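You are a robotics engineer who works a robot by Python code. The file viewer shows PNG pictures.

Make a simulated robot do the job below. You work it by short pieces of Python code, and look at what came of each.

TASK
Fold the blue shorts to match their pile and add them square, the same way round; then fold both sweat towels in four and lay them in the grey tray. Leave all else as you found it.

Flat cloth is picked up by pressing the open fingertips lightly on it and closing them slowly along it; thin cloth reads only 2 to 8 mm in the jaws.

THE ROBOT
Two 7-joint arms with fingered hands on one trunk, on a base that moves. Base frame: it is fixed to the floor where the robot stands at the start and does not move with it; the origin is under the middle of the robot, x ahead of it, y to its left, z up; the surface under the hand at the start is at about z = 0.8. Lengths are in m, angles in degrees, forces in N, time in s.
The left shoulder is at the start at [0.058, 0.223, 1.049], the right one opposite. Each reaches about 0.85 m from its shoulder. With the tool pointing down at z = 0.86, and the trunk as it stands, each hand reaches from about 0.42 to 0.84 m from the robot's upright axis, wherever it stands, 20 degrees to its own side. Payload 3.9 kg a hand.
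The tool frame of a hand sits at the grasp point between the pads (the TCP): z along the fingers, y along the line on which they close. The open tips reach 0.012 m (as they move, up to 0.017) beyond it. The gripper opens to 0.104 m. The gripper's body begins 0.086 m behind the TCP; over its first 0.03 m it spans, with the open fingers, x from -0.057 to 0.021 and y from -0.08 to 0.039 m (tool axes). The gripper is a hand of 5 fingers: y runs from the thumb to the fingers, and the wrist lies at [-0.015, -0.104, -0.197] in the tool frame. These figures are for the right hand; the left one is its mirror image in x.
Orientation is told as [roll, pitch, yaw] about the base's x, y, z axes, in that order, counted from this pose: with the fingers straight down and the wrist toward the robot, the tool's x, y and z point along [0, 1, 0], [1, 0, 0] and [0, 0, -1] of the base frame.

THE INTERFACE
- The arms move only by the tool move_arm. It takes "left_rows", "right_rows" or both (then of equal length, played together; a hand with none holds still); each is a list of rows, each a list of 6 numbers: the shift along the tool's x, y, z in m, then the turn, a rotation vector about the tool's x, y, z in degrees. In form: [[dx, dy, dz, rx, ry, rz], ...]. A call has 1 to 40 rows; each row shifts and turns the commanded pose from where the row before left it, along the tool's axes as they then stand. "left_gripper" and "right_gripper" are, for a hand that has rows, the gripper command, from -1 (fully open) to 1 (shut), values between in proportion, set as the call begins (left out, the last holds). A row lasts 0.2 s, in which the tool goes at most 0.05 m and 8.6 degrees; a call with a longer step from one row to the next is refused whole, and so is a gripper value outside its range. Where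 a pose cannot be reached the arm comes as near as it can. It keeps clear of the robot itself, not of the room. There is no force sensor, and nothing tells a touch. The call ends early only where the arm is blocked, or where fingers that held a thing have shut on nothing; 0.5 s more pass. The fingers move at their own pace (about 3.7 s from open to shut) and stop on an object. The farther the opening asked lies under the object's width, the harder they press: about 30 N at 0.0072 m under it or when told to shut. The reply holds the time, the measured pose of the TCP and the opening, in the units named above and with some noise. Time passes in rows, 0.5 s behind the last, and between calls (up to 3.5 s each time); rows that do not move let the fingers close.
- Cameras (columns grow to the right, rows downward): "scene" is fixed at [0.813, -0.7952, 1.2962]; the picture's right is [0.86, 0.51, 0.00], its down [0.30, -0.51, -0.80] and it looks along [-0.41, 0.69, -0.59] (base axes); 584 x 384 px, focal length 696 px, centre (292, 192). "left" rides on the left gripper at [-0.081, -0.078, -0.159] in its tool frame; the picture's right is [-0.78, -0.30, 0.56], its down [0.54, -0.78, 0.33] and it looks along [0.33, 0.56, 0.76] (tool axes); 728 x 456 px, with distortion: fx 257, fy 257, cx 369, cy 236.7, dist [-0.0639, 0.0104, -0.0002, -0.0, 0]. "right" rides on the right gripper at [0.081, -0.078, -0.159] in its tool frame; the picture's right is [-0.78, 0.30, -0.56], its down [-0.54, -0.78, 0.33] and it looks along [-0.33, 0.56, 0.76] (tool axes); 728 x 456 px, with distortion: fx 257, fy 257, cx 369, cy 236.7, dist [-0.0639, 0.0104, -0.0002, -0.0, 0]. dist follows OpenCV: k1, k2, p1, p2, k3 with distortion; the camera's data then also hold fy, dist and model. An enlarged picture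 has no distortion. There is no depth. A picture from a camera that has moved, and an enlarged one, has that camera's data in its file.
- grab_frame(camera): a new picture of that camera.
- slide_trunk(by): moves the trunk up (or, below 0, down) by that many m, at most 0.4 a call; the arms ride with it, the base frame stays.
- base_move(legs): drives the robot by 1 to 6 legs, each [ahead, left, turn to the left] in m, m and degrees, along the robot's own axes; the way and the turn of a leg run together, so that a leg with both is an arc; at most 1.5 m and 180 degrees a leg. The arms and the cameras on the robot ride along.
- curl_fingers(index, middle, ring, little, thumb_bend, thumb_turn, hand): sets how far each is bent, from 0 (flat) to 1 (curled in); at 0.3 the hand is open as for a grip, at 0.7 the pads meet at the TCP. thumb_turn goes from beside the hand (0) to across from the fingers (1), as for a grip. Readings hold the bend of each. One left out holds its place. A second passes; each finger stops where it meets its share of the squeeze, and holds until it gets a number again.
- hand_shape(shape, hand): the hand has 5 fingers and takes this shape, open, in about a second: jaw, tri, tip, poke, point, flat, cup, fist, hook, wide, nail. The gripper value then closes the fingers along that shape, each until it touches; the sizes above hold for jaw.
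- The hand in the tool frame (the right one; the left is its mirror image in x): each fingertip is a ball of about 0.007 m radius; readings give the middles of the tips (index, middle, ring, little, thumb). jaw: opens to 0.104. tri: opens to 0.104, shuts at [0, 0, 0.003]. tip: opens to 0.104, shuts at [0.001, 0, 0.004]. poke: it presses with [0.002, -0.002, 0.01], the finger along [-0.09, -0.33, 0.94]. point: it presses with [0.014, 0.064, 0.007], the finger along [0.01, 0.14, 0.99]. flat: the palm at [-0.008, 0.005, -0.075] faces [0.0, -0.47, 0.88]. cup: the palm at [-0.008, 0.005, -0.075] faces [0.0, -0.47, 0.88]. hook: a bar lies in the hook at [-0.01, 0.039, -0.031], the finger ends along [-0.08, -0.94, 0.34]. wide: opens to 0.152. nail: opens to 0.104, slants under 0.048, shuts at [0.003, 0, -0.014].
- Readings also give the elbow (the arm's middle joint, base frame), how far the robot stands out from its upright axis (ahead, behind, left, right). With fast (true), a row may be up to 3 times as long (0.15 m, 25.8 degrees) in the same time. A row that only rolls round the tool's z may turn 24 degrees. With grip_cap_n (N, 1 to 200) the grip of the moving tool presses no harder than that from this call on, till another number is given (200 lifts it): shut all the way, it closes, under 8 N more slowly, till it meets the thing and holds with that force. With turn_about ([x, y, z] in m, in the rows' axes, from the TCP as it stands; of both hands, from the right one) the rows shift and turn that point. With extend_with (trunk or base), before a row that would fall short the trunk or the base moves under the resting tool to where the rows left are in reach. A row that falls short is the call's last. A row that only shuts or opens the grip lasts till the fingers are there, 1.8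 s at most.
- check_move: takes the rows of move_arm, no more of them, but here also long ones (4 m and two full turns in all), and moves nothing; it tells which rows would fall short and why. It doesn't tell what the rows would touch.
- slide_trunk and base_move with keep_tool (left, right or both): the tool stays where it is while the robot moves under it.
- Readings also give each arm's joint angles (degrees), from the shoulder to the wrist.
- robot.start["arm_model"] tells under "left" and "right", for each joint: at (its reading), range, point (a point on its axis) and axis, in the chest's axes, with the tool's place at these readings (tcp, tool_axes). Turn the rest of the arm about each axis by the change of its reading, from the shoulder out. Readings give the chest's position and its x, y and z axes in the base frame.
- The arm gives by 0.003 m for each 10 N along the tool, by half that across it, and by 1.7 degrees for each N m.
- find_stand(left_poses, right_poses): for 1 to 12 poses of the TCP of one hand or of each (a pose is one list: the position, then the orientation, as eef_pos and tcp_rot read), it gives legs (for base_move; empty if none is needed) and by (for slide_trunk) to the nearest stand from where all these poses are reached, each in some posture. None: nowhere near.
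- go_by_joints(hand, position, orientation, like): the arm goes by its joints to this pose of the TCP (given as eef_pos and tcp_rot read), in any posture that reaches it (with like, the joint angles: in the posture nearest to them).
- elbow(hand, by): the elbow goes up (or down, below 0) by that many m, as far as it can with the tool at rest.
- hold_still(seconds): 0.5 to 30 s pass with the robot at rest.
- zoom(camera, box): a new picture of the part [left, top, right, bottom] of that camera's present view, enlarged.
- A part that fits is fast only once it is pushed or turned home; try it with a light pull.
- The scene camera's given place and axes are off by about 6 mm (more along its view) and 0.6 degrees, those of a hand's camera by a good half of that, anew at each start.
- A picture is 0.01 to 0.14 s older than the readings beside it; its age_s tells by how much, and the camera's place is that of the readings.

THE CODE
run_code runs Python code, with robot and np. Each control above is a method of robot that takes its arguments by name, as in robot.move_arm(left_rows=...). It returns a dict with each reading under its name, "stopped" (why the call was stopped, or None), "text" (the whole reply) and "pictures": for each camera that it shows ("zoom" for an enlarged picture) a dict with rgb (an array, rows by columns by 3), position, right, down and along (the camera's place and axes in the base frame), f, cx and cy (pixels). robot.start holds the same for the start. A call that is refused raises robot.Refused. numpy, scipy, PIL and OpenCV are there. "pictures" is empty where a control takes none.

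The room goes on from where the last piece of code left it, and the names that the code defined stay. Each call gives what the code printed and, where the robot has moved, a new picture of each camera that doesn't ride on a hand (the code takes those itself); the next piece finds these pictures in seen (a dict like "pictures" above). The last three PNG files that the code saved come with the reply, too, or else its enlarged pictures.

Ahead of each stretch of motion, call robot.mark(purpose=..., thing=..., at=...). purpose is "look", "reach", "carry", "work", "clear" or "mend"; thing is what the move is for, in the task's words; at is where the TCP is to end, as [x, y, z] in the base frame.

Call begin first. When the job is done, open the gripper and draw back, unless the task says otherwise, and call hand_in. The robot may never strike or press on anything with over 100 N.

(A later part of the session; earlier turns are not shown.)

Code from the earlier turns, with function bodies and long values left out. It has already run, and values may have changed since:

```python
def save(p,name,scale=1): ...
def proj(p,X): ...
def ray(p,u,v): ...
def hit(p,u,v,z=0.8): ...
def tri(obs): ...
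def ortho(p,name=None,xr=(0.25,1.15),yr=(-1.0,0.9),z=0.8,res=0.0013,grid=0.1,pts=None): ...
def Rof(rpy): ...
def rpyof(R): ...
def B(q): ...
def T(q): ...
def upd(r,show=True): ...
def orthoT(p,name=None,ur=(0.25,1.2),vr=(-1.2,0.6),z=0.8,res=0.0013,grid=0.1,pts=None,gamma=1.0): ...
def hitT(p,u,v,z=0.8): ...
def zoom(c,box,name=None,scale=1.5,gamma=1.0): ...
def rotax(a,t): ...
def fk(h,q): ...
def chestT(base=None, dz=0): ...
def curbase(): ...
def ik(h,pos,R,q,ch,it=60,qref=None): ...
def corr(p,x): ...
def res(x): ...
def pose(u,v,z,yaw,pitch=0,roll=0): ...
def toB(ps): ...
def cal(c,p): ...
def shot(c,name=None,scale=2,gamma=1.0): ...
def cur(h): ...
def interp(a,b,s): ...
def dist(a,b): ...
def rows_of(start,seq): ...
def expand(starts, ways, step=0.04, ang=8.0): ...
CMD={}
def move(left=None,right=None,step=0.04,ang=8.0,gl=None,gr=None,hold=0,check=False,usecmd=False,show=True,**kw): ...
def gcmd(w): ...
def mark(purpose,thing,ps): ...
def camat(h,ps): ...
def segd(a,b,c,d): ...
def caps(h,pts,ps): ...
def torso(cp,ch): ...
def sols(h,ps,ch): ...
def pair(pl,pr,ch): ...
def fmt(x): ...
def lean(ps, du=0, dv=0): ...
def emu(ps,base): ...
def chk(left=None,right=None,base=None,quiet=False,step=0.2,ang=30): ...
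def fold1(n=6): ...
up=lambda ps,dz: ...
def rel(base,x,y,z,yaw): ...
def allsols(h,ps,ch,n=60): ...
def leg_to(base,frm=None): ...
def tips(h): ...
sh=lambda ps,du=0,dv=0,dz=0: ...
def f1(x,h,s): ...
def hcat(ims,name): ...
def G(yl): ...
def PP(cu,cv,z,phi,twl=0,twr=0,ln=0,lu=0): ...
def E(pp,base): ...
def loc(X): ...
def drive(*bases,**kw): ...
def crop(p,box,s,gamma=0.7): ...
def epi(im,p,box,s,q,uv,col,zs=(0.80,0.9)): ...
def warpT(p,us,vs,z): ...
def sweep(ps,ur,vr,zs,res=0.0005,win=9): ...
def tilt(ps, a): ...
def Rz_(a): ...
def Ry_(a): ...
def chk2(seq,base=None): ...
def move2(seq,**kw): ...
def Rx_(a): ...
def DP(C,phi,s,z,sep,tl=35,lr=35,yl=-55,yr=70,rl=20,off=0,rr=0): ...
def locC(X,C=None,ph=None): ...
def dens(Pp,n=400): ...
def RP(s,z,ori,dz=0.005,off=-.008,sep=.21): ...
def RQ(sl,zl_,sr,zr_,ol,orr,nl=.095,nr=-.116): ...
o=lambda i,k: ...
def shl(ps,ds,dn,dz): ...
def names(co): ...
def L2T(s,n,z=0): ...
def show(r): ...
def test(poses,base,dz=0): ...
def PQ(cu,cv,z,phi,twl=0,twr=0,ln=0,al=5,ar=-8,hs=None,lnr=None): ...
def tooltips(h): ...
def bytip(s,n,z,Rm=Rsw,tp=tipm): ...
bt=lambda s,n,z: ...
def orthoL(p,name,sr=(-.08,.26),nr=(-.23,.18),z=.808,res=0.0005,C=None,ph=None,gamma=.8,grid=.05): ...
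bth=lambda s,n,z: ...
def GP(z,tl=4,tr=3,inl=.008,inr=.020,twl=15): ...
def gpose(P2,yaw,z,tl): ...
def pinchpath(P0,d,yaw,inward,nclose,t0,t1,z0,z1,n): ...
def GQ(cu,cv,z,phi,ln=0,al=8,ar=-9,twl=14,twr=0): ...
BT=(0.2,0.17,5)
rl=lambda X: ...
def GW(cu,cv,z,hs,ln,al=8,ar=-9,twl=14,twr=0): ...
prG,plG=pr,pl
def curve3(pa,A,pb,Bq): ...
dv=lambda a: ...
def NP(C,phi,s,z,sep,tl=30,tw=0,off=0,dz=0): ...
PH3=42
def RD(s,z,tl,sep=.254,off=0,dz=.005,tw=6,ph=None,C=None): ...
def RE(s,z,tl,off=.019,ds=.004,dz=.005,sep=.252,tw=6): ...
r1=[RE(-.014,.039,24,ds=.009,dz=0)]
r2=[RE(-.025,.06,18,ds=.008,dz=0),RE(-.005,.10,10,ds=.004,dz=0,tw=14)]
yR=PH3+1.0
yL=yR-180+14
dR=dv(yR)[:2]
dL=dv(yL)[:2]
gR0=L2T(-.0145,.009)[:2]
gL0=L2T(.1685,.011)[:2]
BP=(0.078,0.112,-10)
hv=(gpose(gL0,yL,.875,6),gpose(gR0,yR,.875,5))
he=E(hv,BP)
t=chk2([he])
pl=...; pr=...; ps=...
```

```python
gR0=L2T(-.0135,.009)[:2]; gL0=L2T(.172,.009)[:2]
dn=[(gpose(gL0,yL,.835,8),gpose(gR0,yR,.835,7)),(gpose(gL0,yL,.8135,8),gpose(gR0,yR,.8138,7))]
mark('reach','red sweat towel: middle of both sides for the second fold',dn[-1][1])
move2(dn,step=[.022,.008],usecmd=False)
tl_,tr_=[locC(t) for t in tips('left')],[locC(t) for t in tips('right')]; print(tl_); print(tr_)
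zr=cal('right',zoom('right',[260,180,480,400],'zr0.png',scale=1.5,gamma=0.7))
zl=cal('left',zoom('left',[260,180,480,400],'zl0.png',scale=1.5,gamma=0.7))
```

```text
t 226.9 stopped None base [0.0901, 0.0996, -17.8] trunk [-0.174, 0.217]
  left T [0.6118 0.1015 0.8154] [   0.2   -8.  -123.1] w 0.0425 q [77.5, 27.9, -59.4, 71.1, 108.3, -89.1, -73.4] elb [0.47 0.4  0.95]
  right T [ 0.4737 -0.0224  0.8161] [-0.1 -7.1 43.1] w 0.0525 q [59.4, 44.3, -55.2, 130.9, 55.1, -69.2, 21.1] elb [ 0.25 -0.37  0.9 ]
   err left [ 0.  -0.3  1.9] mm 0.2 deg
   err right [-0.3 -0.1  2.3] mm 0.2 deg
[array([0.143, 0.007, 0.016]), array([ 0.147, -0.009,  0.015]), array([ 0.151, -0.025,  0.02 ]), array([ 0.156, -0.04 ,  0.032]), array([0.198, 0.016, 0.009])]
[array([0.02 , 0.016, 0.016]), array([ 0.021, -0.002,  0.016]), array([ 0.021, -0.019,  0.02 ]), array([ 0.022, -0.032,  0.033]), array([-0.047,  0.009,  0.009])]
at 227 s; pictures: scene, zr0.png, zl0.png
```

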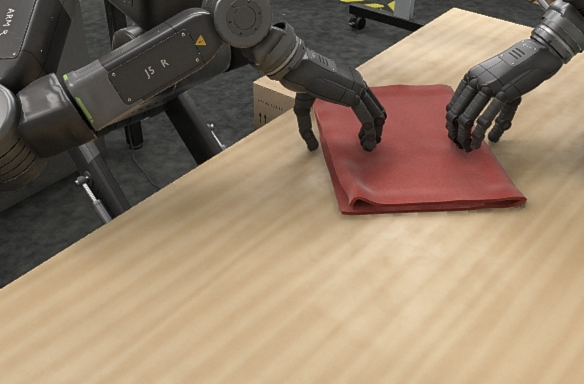

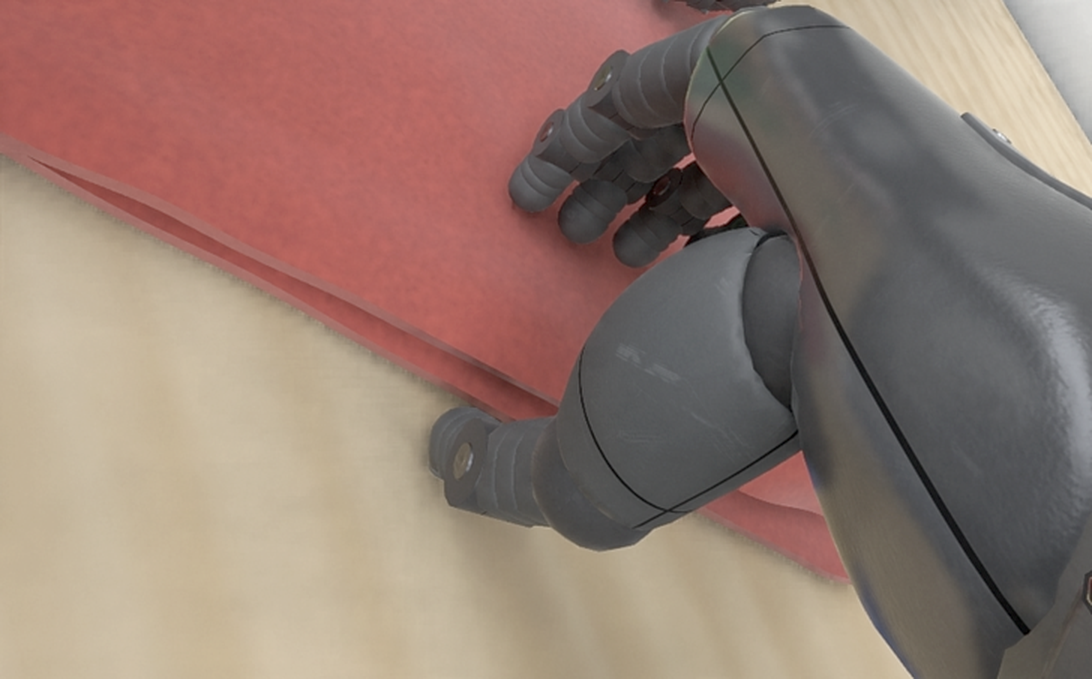

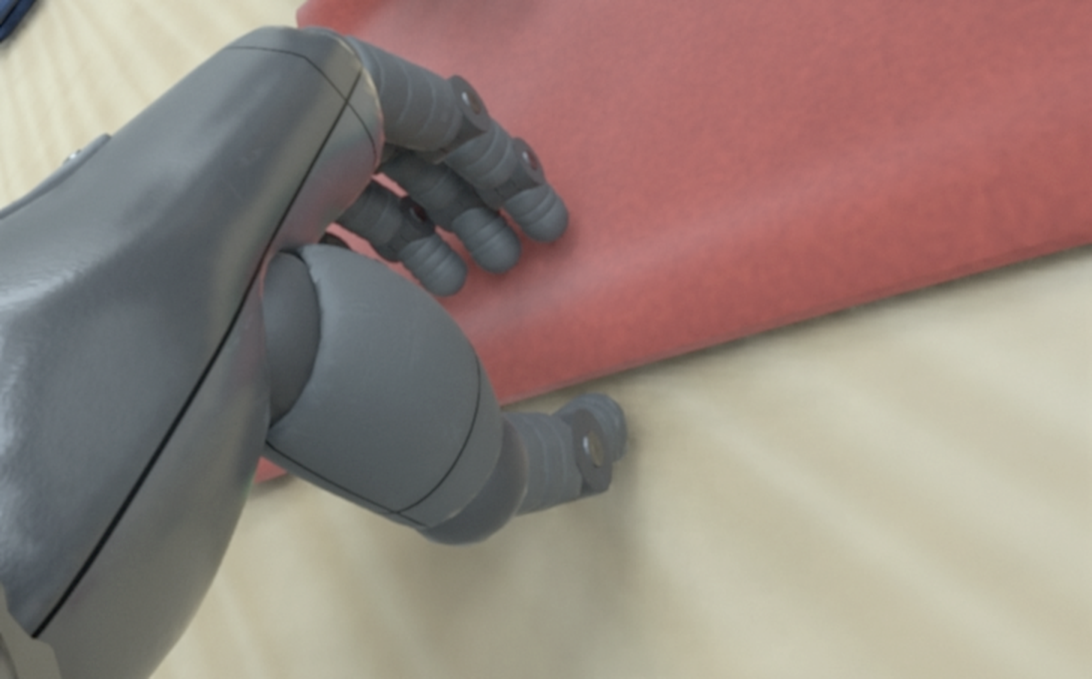

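```python
n=10
Lp=pinchpath(gL0,dL,yL,.014,7.5,6,11,.8110,.8105,n); Rp=pinchpath(gR0,dR,yR,.026,9.6,5,10,.8120,.8115,n)
mark('reach','red sweat towel: pinch both layers',Rp[-1])
move(Lp,Rp,step=.02,ang=8,gl=1,gr=1,hold=2,usecmd=True)
print([locC(t) for t in tips('left')]); print([locC(t) for t in tips('right')])
zr=cal('right',zoom('right',[260,180,480,400],'zr0.png',scale=1.5,gamma=0.7))
Lg,Rg=CMD['left'],CMD['right']
mark('work','red sweat towel: second fold',up(Rg,.065))
move([up(Lg,.015),up(Lg,.063)],[up(Rg,.015),up(Rg,.064)],step=[.008,.016],usecmd=True)
zs=cal('scene',zoom('scene',[290,40,540,220],'zs0.png',scale=2,gamma=0.8))
pr=shot('right','r.png',gamma=.8); pl=shot('left',None)
```

```text
t 229.7 stopped None base [0.0901, 0.0996, -17.8] trunk [-0.174, 0.217]
  left T [0.6043 0.089  0.8163] [   0.   -11.2 -123. ] w 0.0 q [76.2, 27.0, -58.3, 70.9, 109.9, -88.3, -73.3] elb [0.47 0.4  0.94]
  right T [ 0.4932 -0.0053  0.8162] [ -0.3 -10.2  43.1] w 0.0003 q [59.0, 40.9, -55.8, 128.1, 51.8, -66.9, 20.8] elb [ 0.26 -0.36  0.89]
   err left [ 0.2 -1.1  5.8] mm 0.2 deg
   err right [ 0.2 -0.7  4.7] mm 0.4 deg
[array([0.15 , 0.009, 0.013]), array([ 0.155, -0.004,  0.012]), array([ 0.165, -0.022,  0.015]), array([ 0.169, -0.037,  0.029]), array([0.168, 0.008, 0.011])]
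[array([0.015, 0.015, 0.013]), array([0.017, 0.001, 0.013]), array([ 0.012, -0.019,  0.016]), array([ 0.013, -0.033,  0.03 ]), array([-0.004,  0.009,  0.01 ])]
t 231.5 stopped None base [0.0901, 0.0996, -17.8] trunk [-0.174, 0.217]
  left T [0.6037 0.0898 0.8739] [  -0.2  -11.  -123. ] w 0.0 q [81.8, 27.5, -57.4, 72.9, 112.8, -91.3, -67.7] elb [0.48 0.4  0.97]
  right T [ 0.4927 -0.0047  0.8758] [ -0.1 -10.   43. ] w 0.0 q [67.1, 39.2, -51.8, 129.5, 59.9, -74.4, 23.8] elb [ 0.29 -0.35  0.92]
   err left [-0.5 -0.2  0.4] mm 0.2 deg
   err right [-0.3 -0.1  0.3] mm 0.1 deg
at 232 s; pictures: scene, zr0.png, zs0.png, r.png
```

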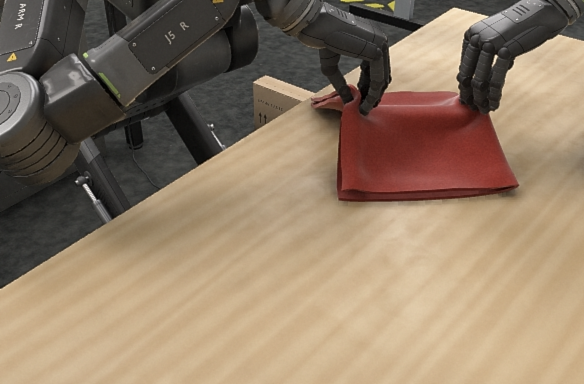

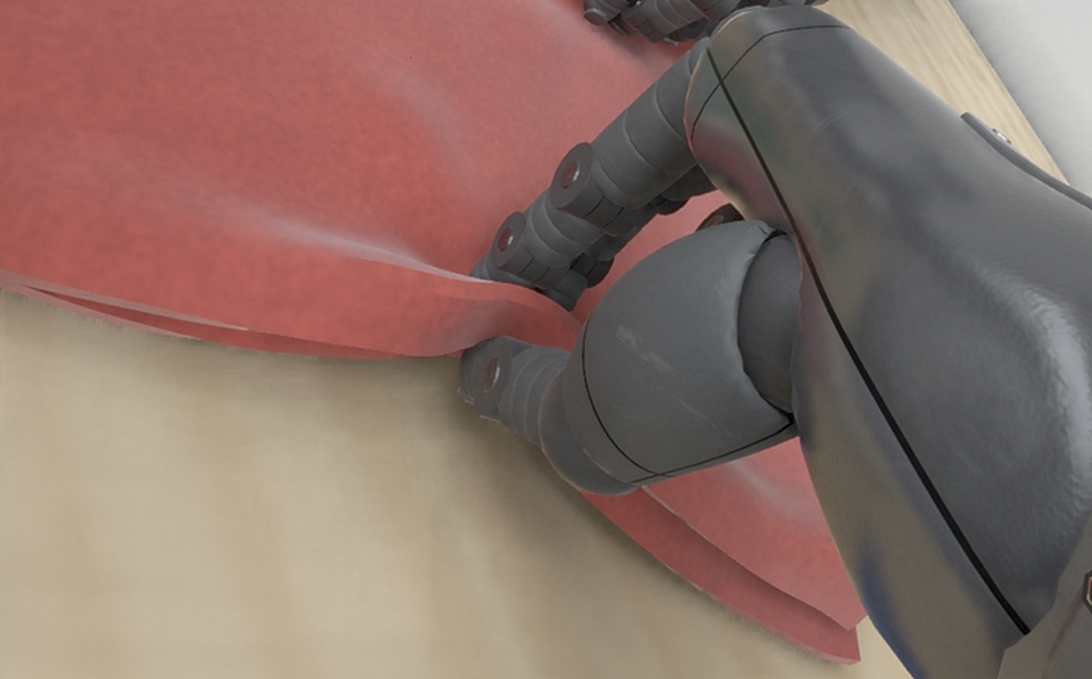

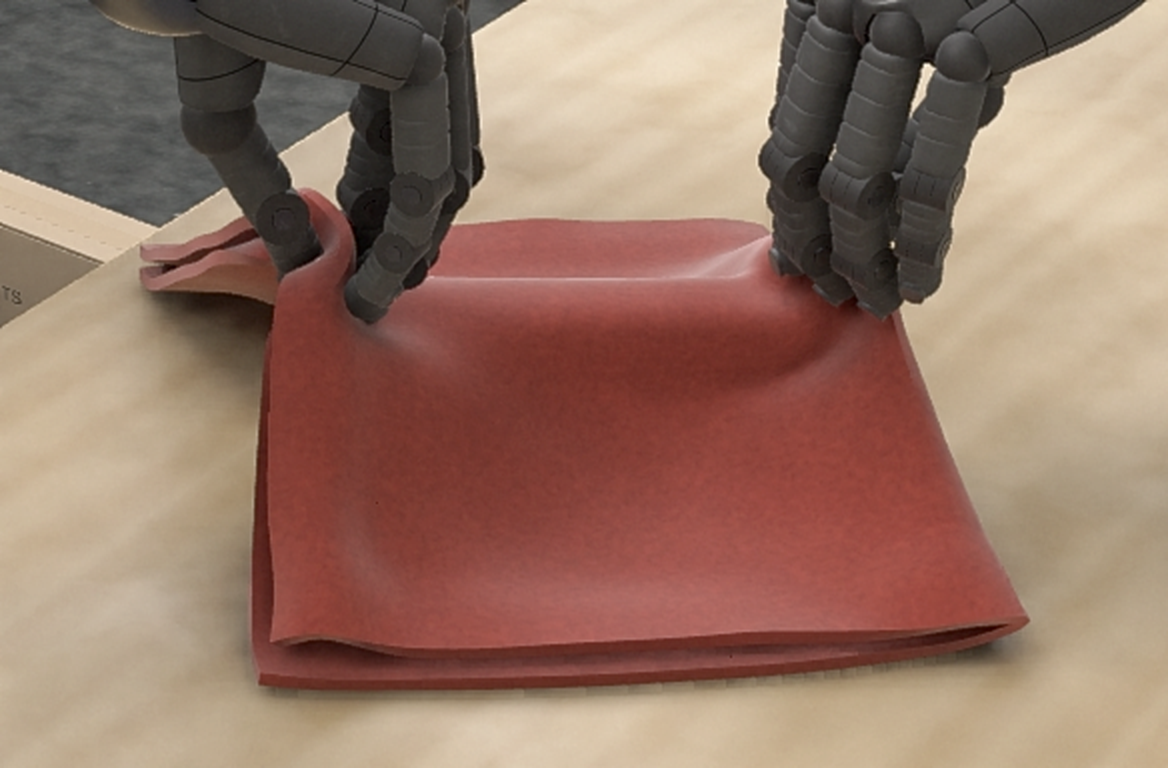

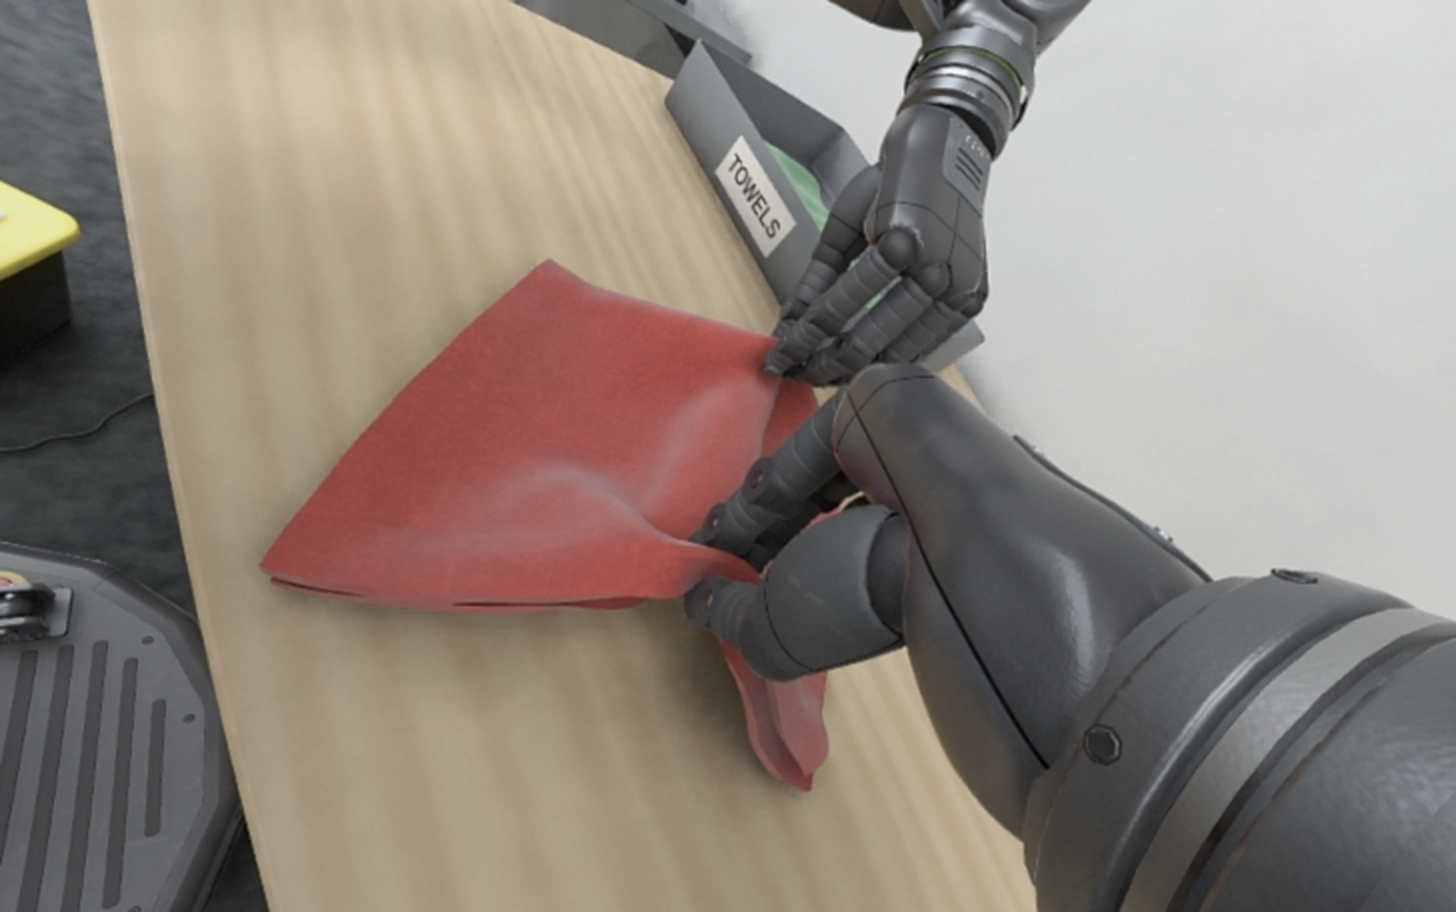

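```python
a,b=CMD['left'][0],CMD['right'][0]; HS=np.linalg.norm((a-b)[:2])/2; cc=(a+b)/2; ph0=np.degrees(np.arctan2(*(a-b)[[1,0]]))-90; print(HS,cc,ph0)
twl=yL+90-ph0; twr=yR-90-ph0; print(twl,twr)
def GR(cu,cv,z,phi,ln=0,al=8,ar=-9): return PQ(cu,cv,z,phi,twl,twr,ln,al,ar)
hov=GR(.865,.305,1.07,0,18)
lift=[GR(cc[0]+.005,cc[1],.955,ph0+3,0,10,-10),GR(cc[0]+.06,cc[1]+.01,1.03,ph0+15,6),E(hov,BT)]
t=chk2(lift); print(t)
if t.startswith('every'):
    mark('carry','red sweat towel',hov[1])
    move2(lift,step=[.022,.03,.04],ang=6,usecmd=True)
    zs=cal('scene',zoom('scene',[470,0,584,180],'zs.png',scale=2.5,gamma=0.7))
    pr=shot('right','r.png',gamma=.8); pl=shot('left','l.png',gamma=.8)
```

```text
0.0730189627417169 [0.54856718 0.04271219 0.8745    ] -49.59984732357078
16.599847323570778 2.5998473235707777
every row is in reach
t 235.5 stopped None base [0.0901, 0.0996, -17.8] trunk [-0.174, 0.217]
  left T [0.7718 0.1386 1.0704] [ 15.7 -12.5 -91.5] w 0.0 q [104.8, 25.2, -52.8, 48.1, 100.8, -83.0, -59.4] elb [0.49 0.39 1.09]
  right T [ 0.7344 -0.0019  1.0701] [-18.7  -7.8  80. ] w 0.0 q [104.6, 5.6, -45.9, 44.2, 86.4, -83.3, -57.5] elb [ 0.41 -0.2   1.09]
   err left [-0.4  0.2  0.4] mm 0.4 deg
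   err right [0.3 0.7 0.1] mm 0.3 deg
at 237 s; pictures: scene, zs.png, r.png, l.png
```

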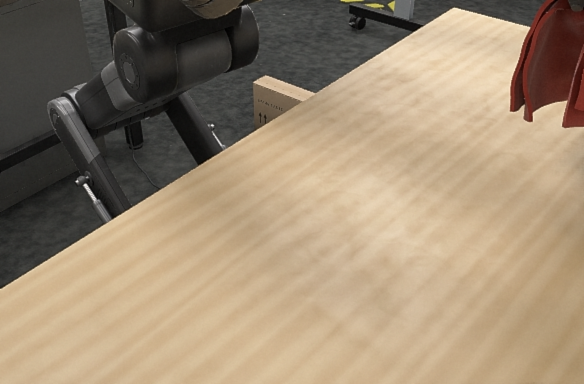

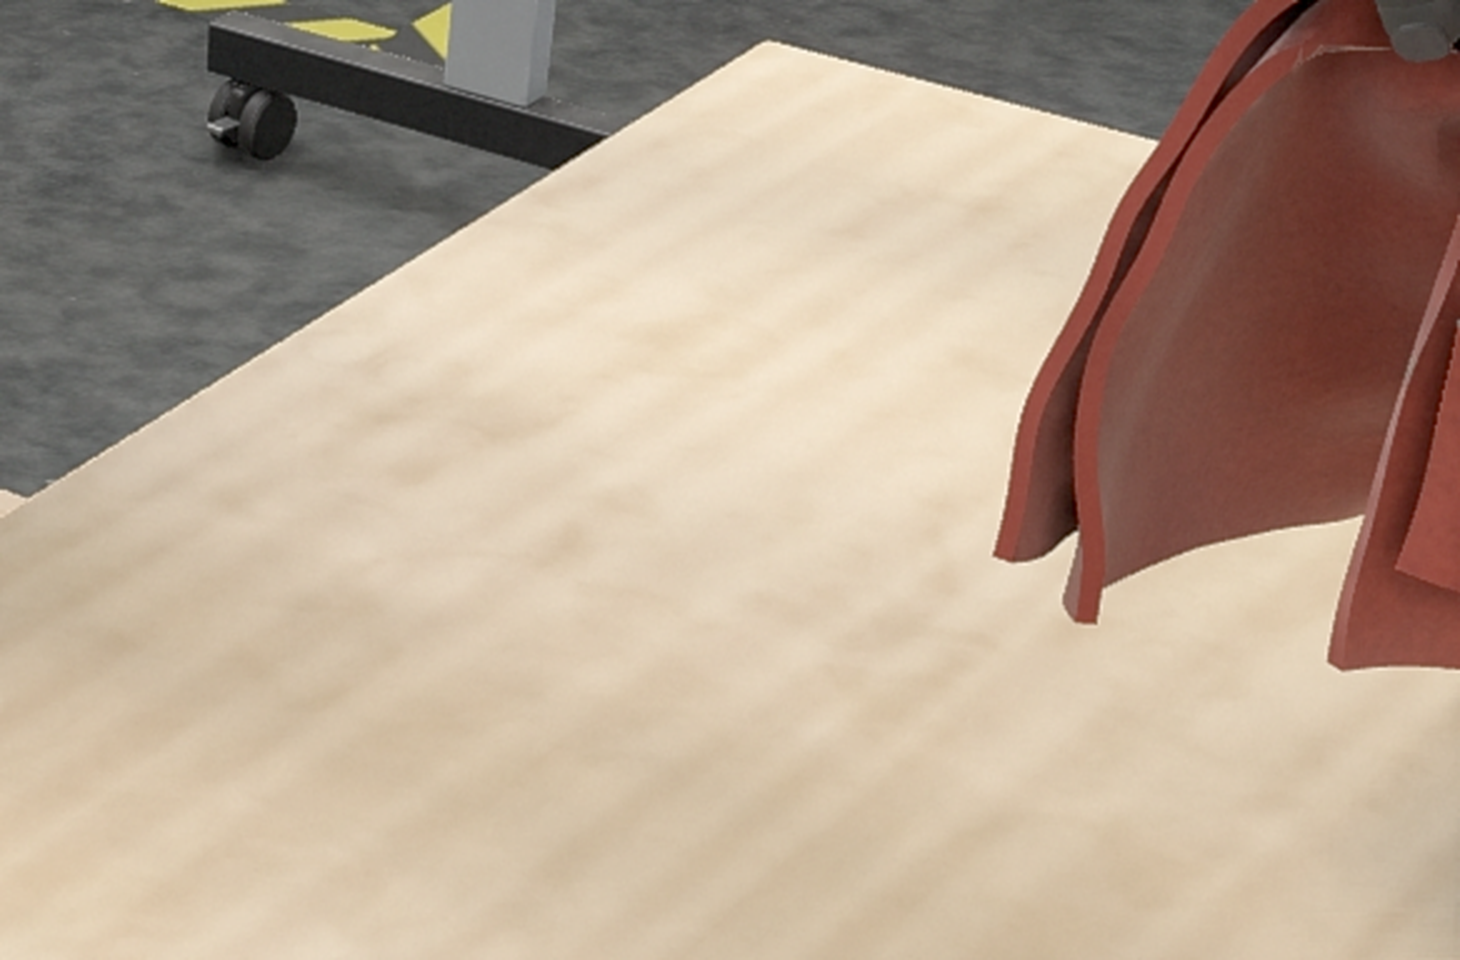

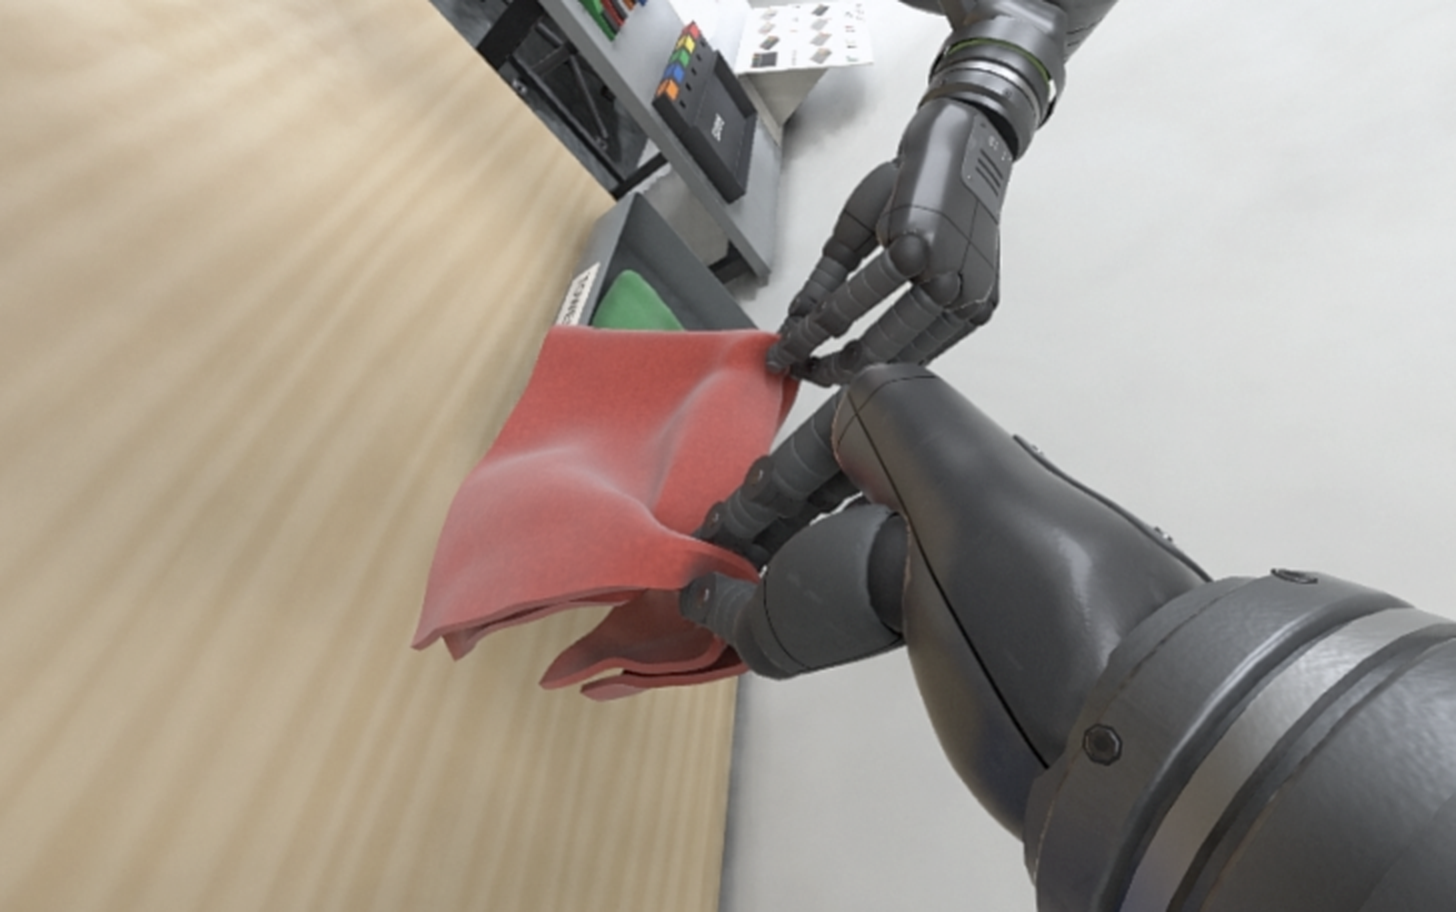

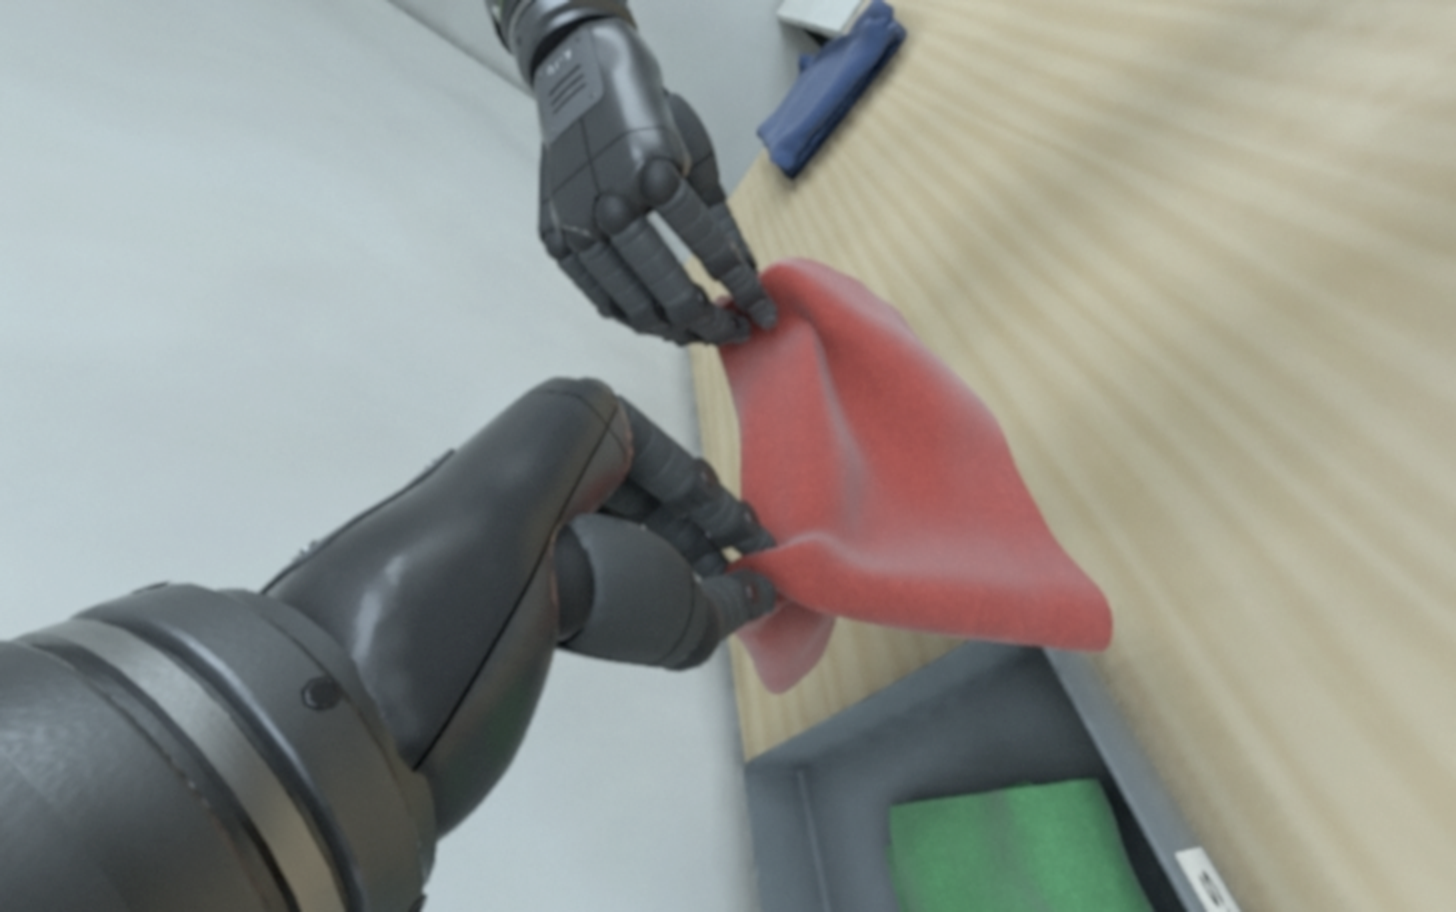

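```python
cc=(cur('left')[0]+cur('right')[0])/2; d_=cur('left')[0]-cur('right')[0]; phc=np.degrees(np.arctan2(d_[1],d_[0]))-90; print(phc)
rl=lambda X:(Rz_(-phc)@(T(X)-cc)).round(3)
for nm,obs in [('near outer',[(zs,1002/2.5,558/2.5),(pr,415/2,647/2)]),('near inner',[(zs,1088/2.5,622/2.5),(pr,457/2,658/2)]),('far inner',[(zs,1337/2.5,666/2.5),(pr,542/2,685/2)]),('far outer',[(zs,1398/2.5,568/2.5),(pr,583/2,692/2)]),('near crease',[(pl,1110/2,635/2),(pr,553/2,328/2)])]:
    X,e=tri(obs); print(nm,rl(X),e)
for z in (.94,.955,.97): print(z,'far crease',rl(hit(pl,780/2,692/2,z)))
X,e=tri([(pl,1000/2,430/2),(pr,480/2,462/2)]); print('near mid edge',rl(X),e)
```

```text
-14.913801581798907
near outer [-0.04  -0.121 -0.121] [array([ 0.3, -0.1]), array([-0.1,  0. ])]
near inner [-0.02  -0.115 -0.128] [array([ 2.9, -1. ]), array([-1.7,  0.5])]
far inner [ 0.024 -0.105 -0.122] [array([-3.7,  1.6]), array([ 1.9, -0.7])]
far outer [ 0.031 -0.105 -0.098] [array([-3.5,  1.8]), array([ 1.8, -0.7])]
near crease [-0.074  0.089 -0.143] [array([ 6.8, -1.7]), array([3.5, 2.5])]
0.94 far crease [ 0.128  0.087 -0.13 ]
0.955 far crease [ 0.111  0.091 -0.115]
0.97 far crease [ 0.095  0.095 -0.1  ]
near mid edge [-0.057 -0.026 -0.136] [array([ 4.3, -1.8]), array([4.2, 2.3])]
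at 237 s; pictures: none, as the robot has not moved
```

```python
mark('carry','red sweat towel',hov[1])
drive(BT)
for z,u,ln in [(1.03,.955,48),(1.0,.975,50),(.975,.985,52),(.975,.995,55),(.94,.92,48),(.90,.87,40),(.862,.825,30)]:
    p=GR(u,.31,z,0,ln); print(z,u,ln,show(pair(p[0],p[1],chestT())))
pre=[GR(.955,.31,1.025,0,48)]
t=chk2(pre); print(t)
if t.startswith('every'):
    move2(pre,step=.02,ang=5,usecmd=True)
    pr=shot('right','r.png',gamma=.7); pl=shot('left','l.png',gamma=.7)
```

```text
t 238.7 stopped None base [0.2188, 0.1394, -2.8] trunk [-0.174, 0.218]
  left T [0.8628 0.3797 1.0704] [ 15.5 -12.5 -76.3] w 0.0 q [104.9, 25.0, -52.7, 47.8, 100.8, -83.2, -59.5] elb [0.53 0.55 1.09]
  right T [0.864  0.2345 1.0708] [-18.7  -7.8  95.2] w 0.0 q [104.7, 5.6, -45.9, 44.1, 86.4, -83.3, -57.6] elb [ 0.6  -0.04  1.09]
base T [0.198 0.167 4.9  ]
1.03 0.955 48 (np.float64(0.052), [101, 29, -70, 50, 120, -48, -91], [98, 11, -58, 51, 84, -54, -76])
1.0 0.975 50 (np.float64(0.052), [98, 26, -70, 44, 123, -47, -99], [96, 10, -58, 46, 85, -50, -83])
0.975 0.985 52 (np.float64(0.052), [95, 25, -69, 41, 126, -45, -106], [94, 9, -59, 45, 86, -46, -87])
0.975 0.995 55 (np.float64(0.052), [115, 19, -136, 38, 32, 40, 38], [93, 9, -59, 44, 87, -44, -90])
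0.94 0.92 48 (np.float64(0.052), [93, 39, -78, 67, 124, -35, -92], [88, 19, -64, 69, 78, -46, -66])
0.9 0.87 40 (np.float64(0.052), [95, 45, -85, 78, 123, -33, -82], [84, 23, -64, 79, 76, -49, -56])
0.862 0.825 30 (np.float64(0.052), [93, 48, -86, 84, 119, -37, -72], [80, 24, -64, 84, 77, -53, -49])
every row is in reach
t 240.9 stopped None base [0.2187, 0.1393, -2.8] trunk [-0.174, 0.218]
  left T [0.9554 0.3886 1.0247] [ 46.  -17.8 -84.3] w 0.0 q [91.3, 25.0, -45.0, 50.5, 97.3, -57.7, -87.4] elb [0.53 0.55 1.02]
  right T [0.9559 0.2434 1.0256] [-48.5  -4.2  98.3] w 0.0 q [94.7, 7.5, -47.9, 50.6, 74.5, -58.2, -76.5] elb [ 0.61 -0.05  1.03]
   err left [ 0.4  5.6 -0.3] mm 0.3 deg
   err right [0.9 6.4 0.6] mm 0.2 deg
at 242 s; pictures: scene, r.png, l.png
```

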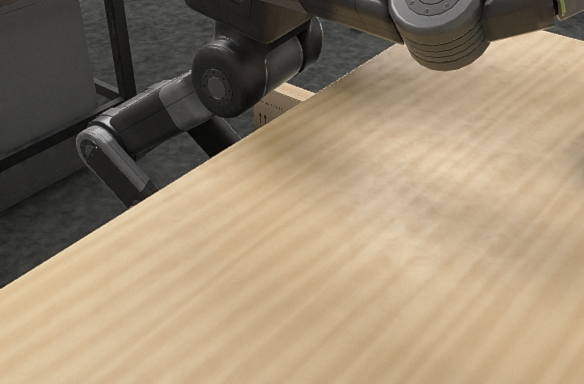

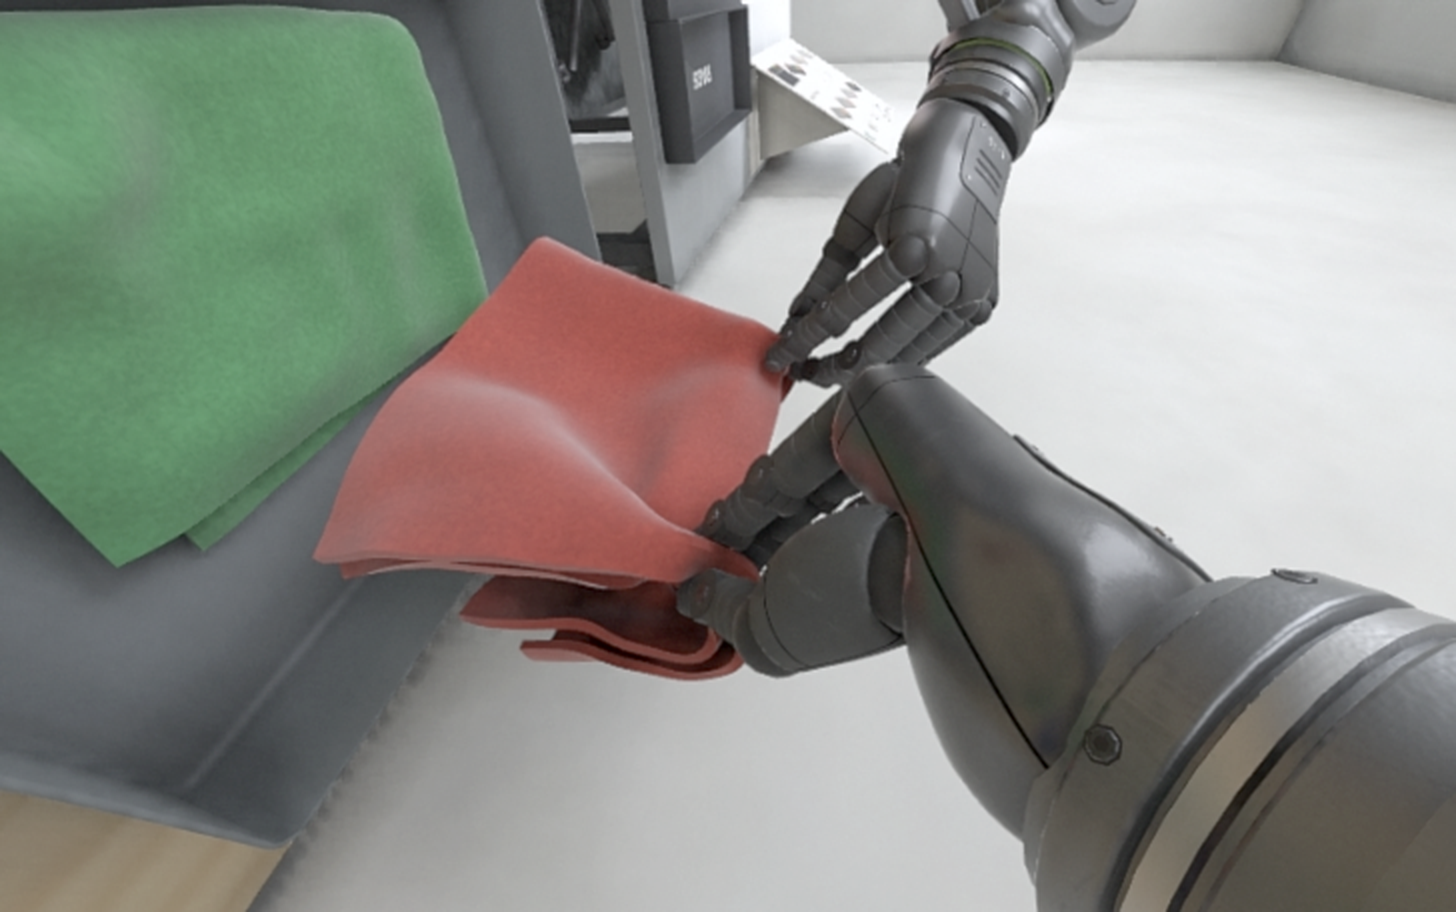

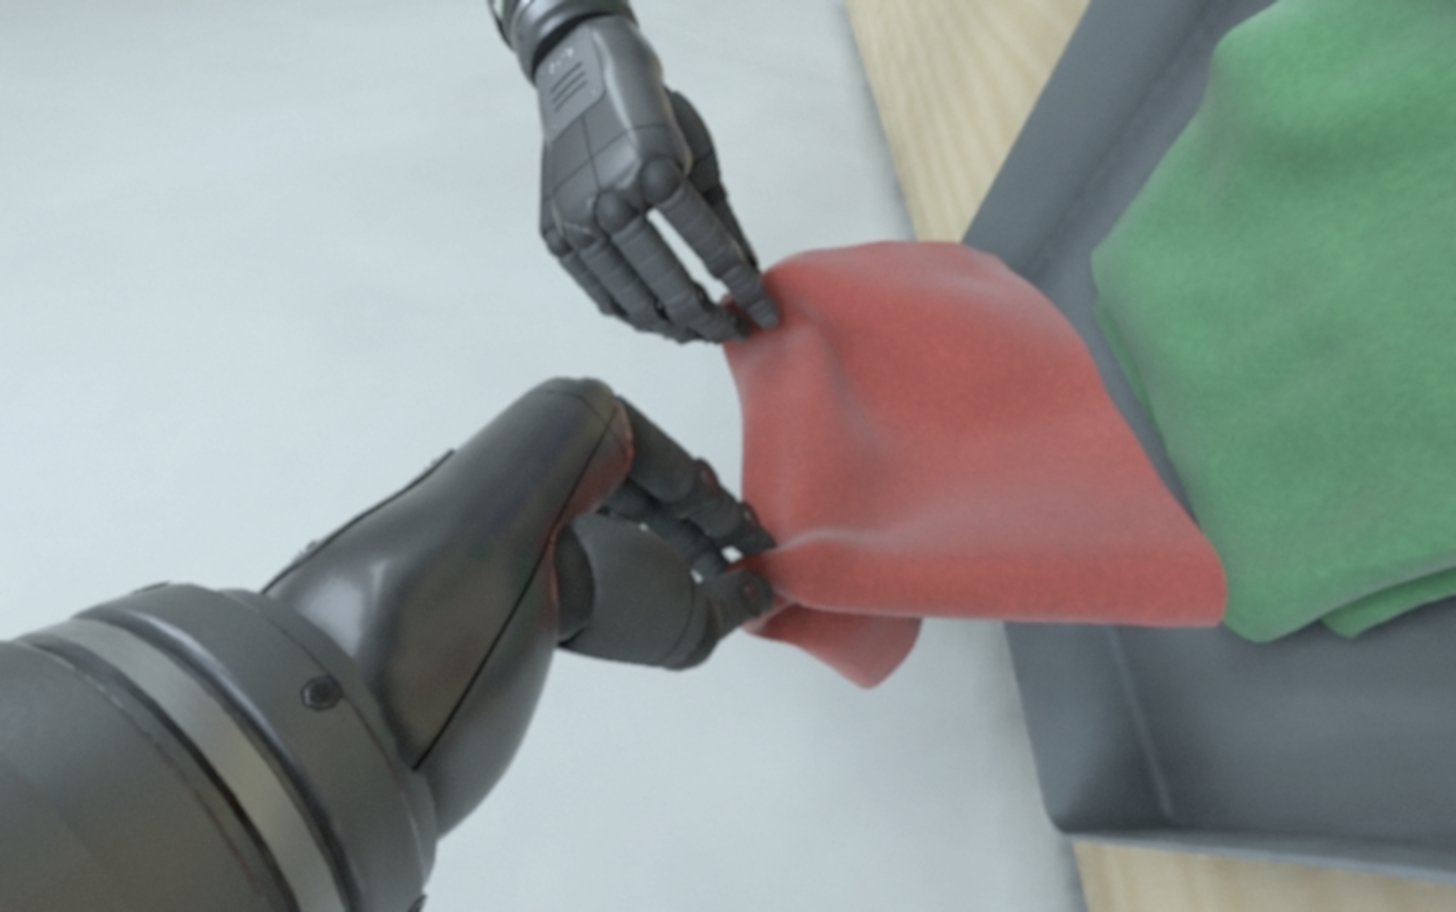

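```python
X,e=tri([(pl,1224/2,600/2),(pr,543/2,238/2)]); print('near crease',T(X).round(3),e)
for z in (.89,.90,.91): print(z,'near outer',hitT(pr,315/2,556/2,z).round(3),'inner',hitT(pr,343/2,577/2,z-.005).round(3),'far inner',hitT(pr,460/2,618/2,z+.005).round(3),'far crease',hitT(pl,868/2,686/2,z+.03).round(3))
X,e=tri([(pr,119/2,566/2),(pl,1091/2,255/2)]); print('green top corner r',T(X).round(3),e)
X,e=tri([(pr,205/2,549/2),(pl,1095/2,315/2)]); print('green 2nd corner r',T(X).round(3),e)
print('green far left',hitT(pl,1255/2,638/2,.82).round(3),hitT(pl,1350/2,635/2,.812).round(3))
X,e=tri([(pr,119/2,566/2),(prG,671/2,699/2)]); print('green top corner r',T(X).round(3),e)
X,e=tri([(pl,1350/2,635/2),(plG,803/2,668/2)]); print('green low left',T(X).round(3),e)
X,e=tri([(pr,398/2,17/2),(plG,968/2,655/2)]); print('green near left',T(X).round(3),e)
print('rim',hitT(pr,283/2,845/2,.867).round(3),hitT(pl,1055/2,830/2,.867).round(3))
zr=cal('right',zoom('right',[30,200,200,320],'zr.png',scale=1.5,gamma=0.6))
zl=cal('left',zoom('left',[590,240,728,340],'zl.png',scale=1.5,gamma=0.6))
```

```text
near crease [0.904 0.409 0.873] [array([ 7.3, -2.1]), array([2.7, 2.7])]
0.89 near outer [0.927 0.198 0.89 ] inner [0.946 0.201 0.885] far inner [1.003 0.219 0.895] far crease [1.115 0.401 0.92 ]
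0.9 near outer [0.92  0.195 0.9  ] inner [0.937 0.198 0.895] far inner [0.991 0.215 0.905] far crease [1.089 0.406 0.93 ]
0.91 near outer [0.912 0.191 0.91 ] inner [0.929 0.194 0.905] far inner [0.978 0.21  0.915] far crease [1.063 0.411 0.94 ]
green top corner r [0.93  0.178 0.814] [array([4.1, 1.8]), array([ 2. , -1.5])]
green 2nd corner r [0.955 0.202 0.801] [array([3.7, 1.8]), array([ 2.3, -1.5])]
green far left [0.944 0.41  0.82 ] [0.918 0.416 0.812]
green top corner r [0.924 0.178 0.818] [array([ 1. , -2.2]), array([0.3, 1.2])]
green low left [0.916 0.417 0.816] [array([0.3, 0.3]), array([-0. , -0.2])]
green near left [0.795 0.411 0.827] [array([1.2, 1.6]), array([ 1.3, -0.3])]
rim [1.022 0.121 0.867] [1.032 0.478 0.867]
at 244 s; pictures: zr.png, zl.png
```

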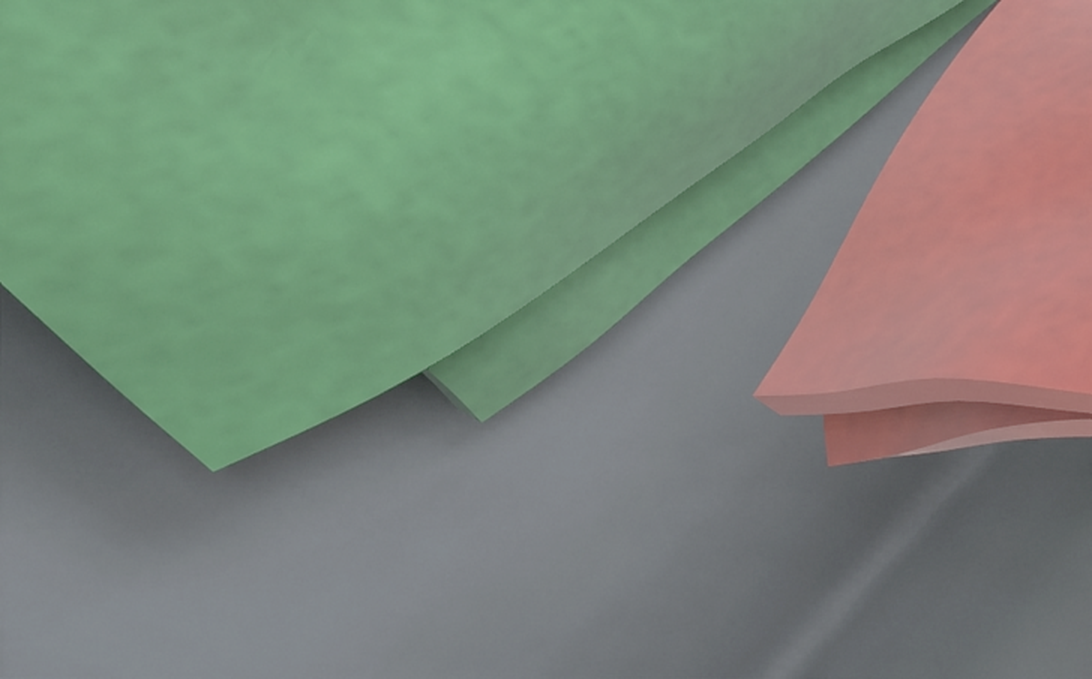

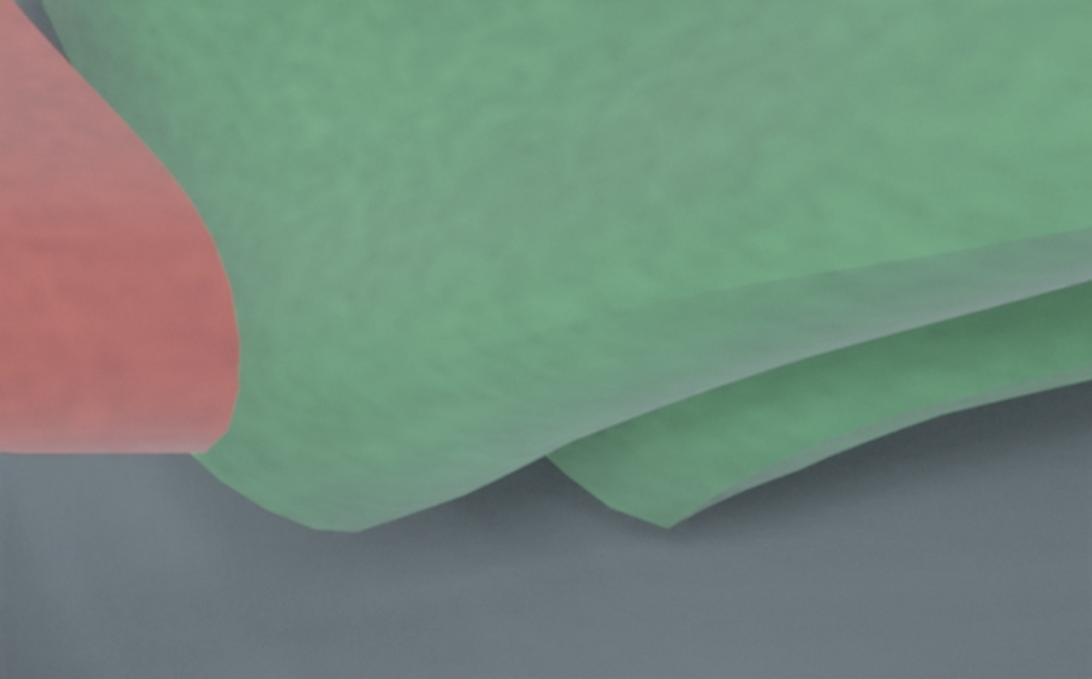

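```python
cv=.306
def GS(u,z,ln,dz=0):
    l,r=GR(u,cv,z,0,ln); return up(l,dz),up(r,-dz)
lay=[GS(.984,.995,52,.003),GS(.986,.966,52,.004),GS(.955,.946,51,.004),GS(.912,.928,48,.003)]
lay2=[GS(.872,.90,43),GS(.84,.875,37),GS(.822,.86,30)]
t=chk2(lay+lay2); print(t)
if t.startswith('every'):
    mark('carry','red sweat towel: lay it in the grey tray',lay2[-1][1])
    move2(lay,step=[.018,.012,.013,.015],ang=6,usecmd=True)
    pr=shot('right','r.png',gamma=.7); pl=shot('left','l.png',gamma=.7)
```

```text
every row is in reach
t 247.3 stopped None base [0.2187, 0.1393, -2.8] trunk [-0.174, 0.218]
  left T [0.9129 0.3847 0.9313] [ 45.9 -17.5 -84.4] w 0.0 q [76.3, 33.6, -46.0, 69.7, 96.2, -48.8, -83.8] elb [0.49 0.59 0.95]
  right T [0.9129 0.2391 0.9251] [-48.6  -4.   98.5] w 0.0 q [80.2, 15.7, -51.9, 71.5, 67.4, -51.8, -67.0] elb [ 0.59 -0.1   0.96]
   err left [0.9 5.7 0.3] mm 0.1 deg
   err right [0.9 6.1 0.1] mm 0.1 deg
at 248 s; pictures: scene, r.png, l.png
```

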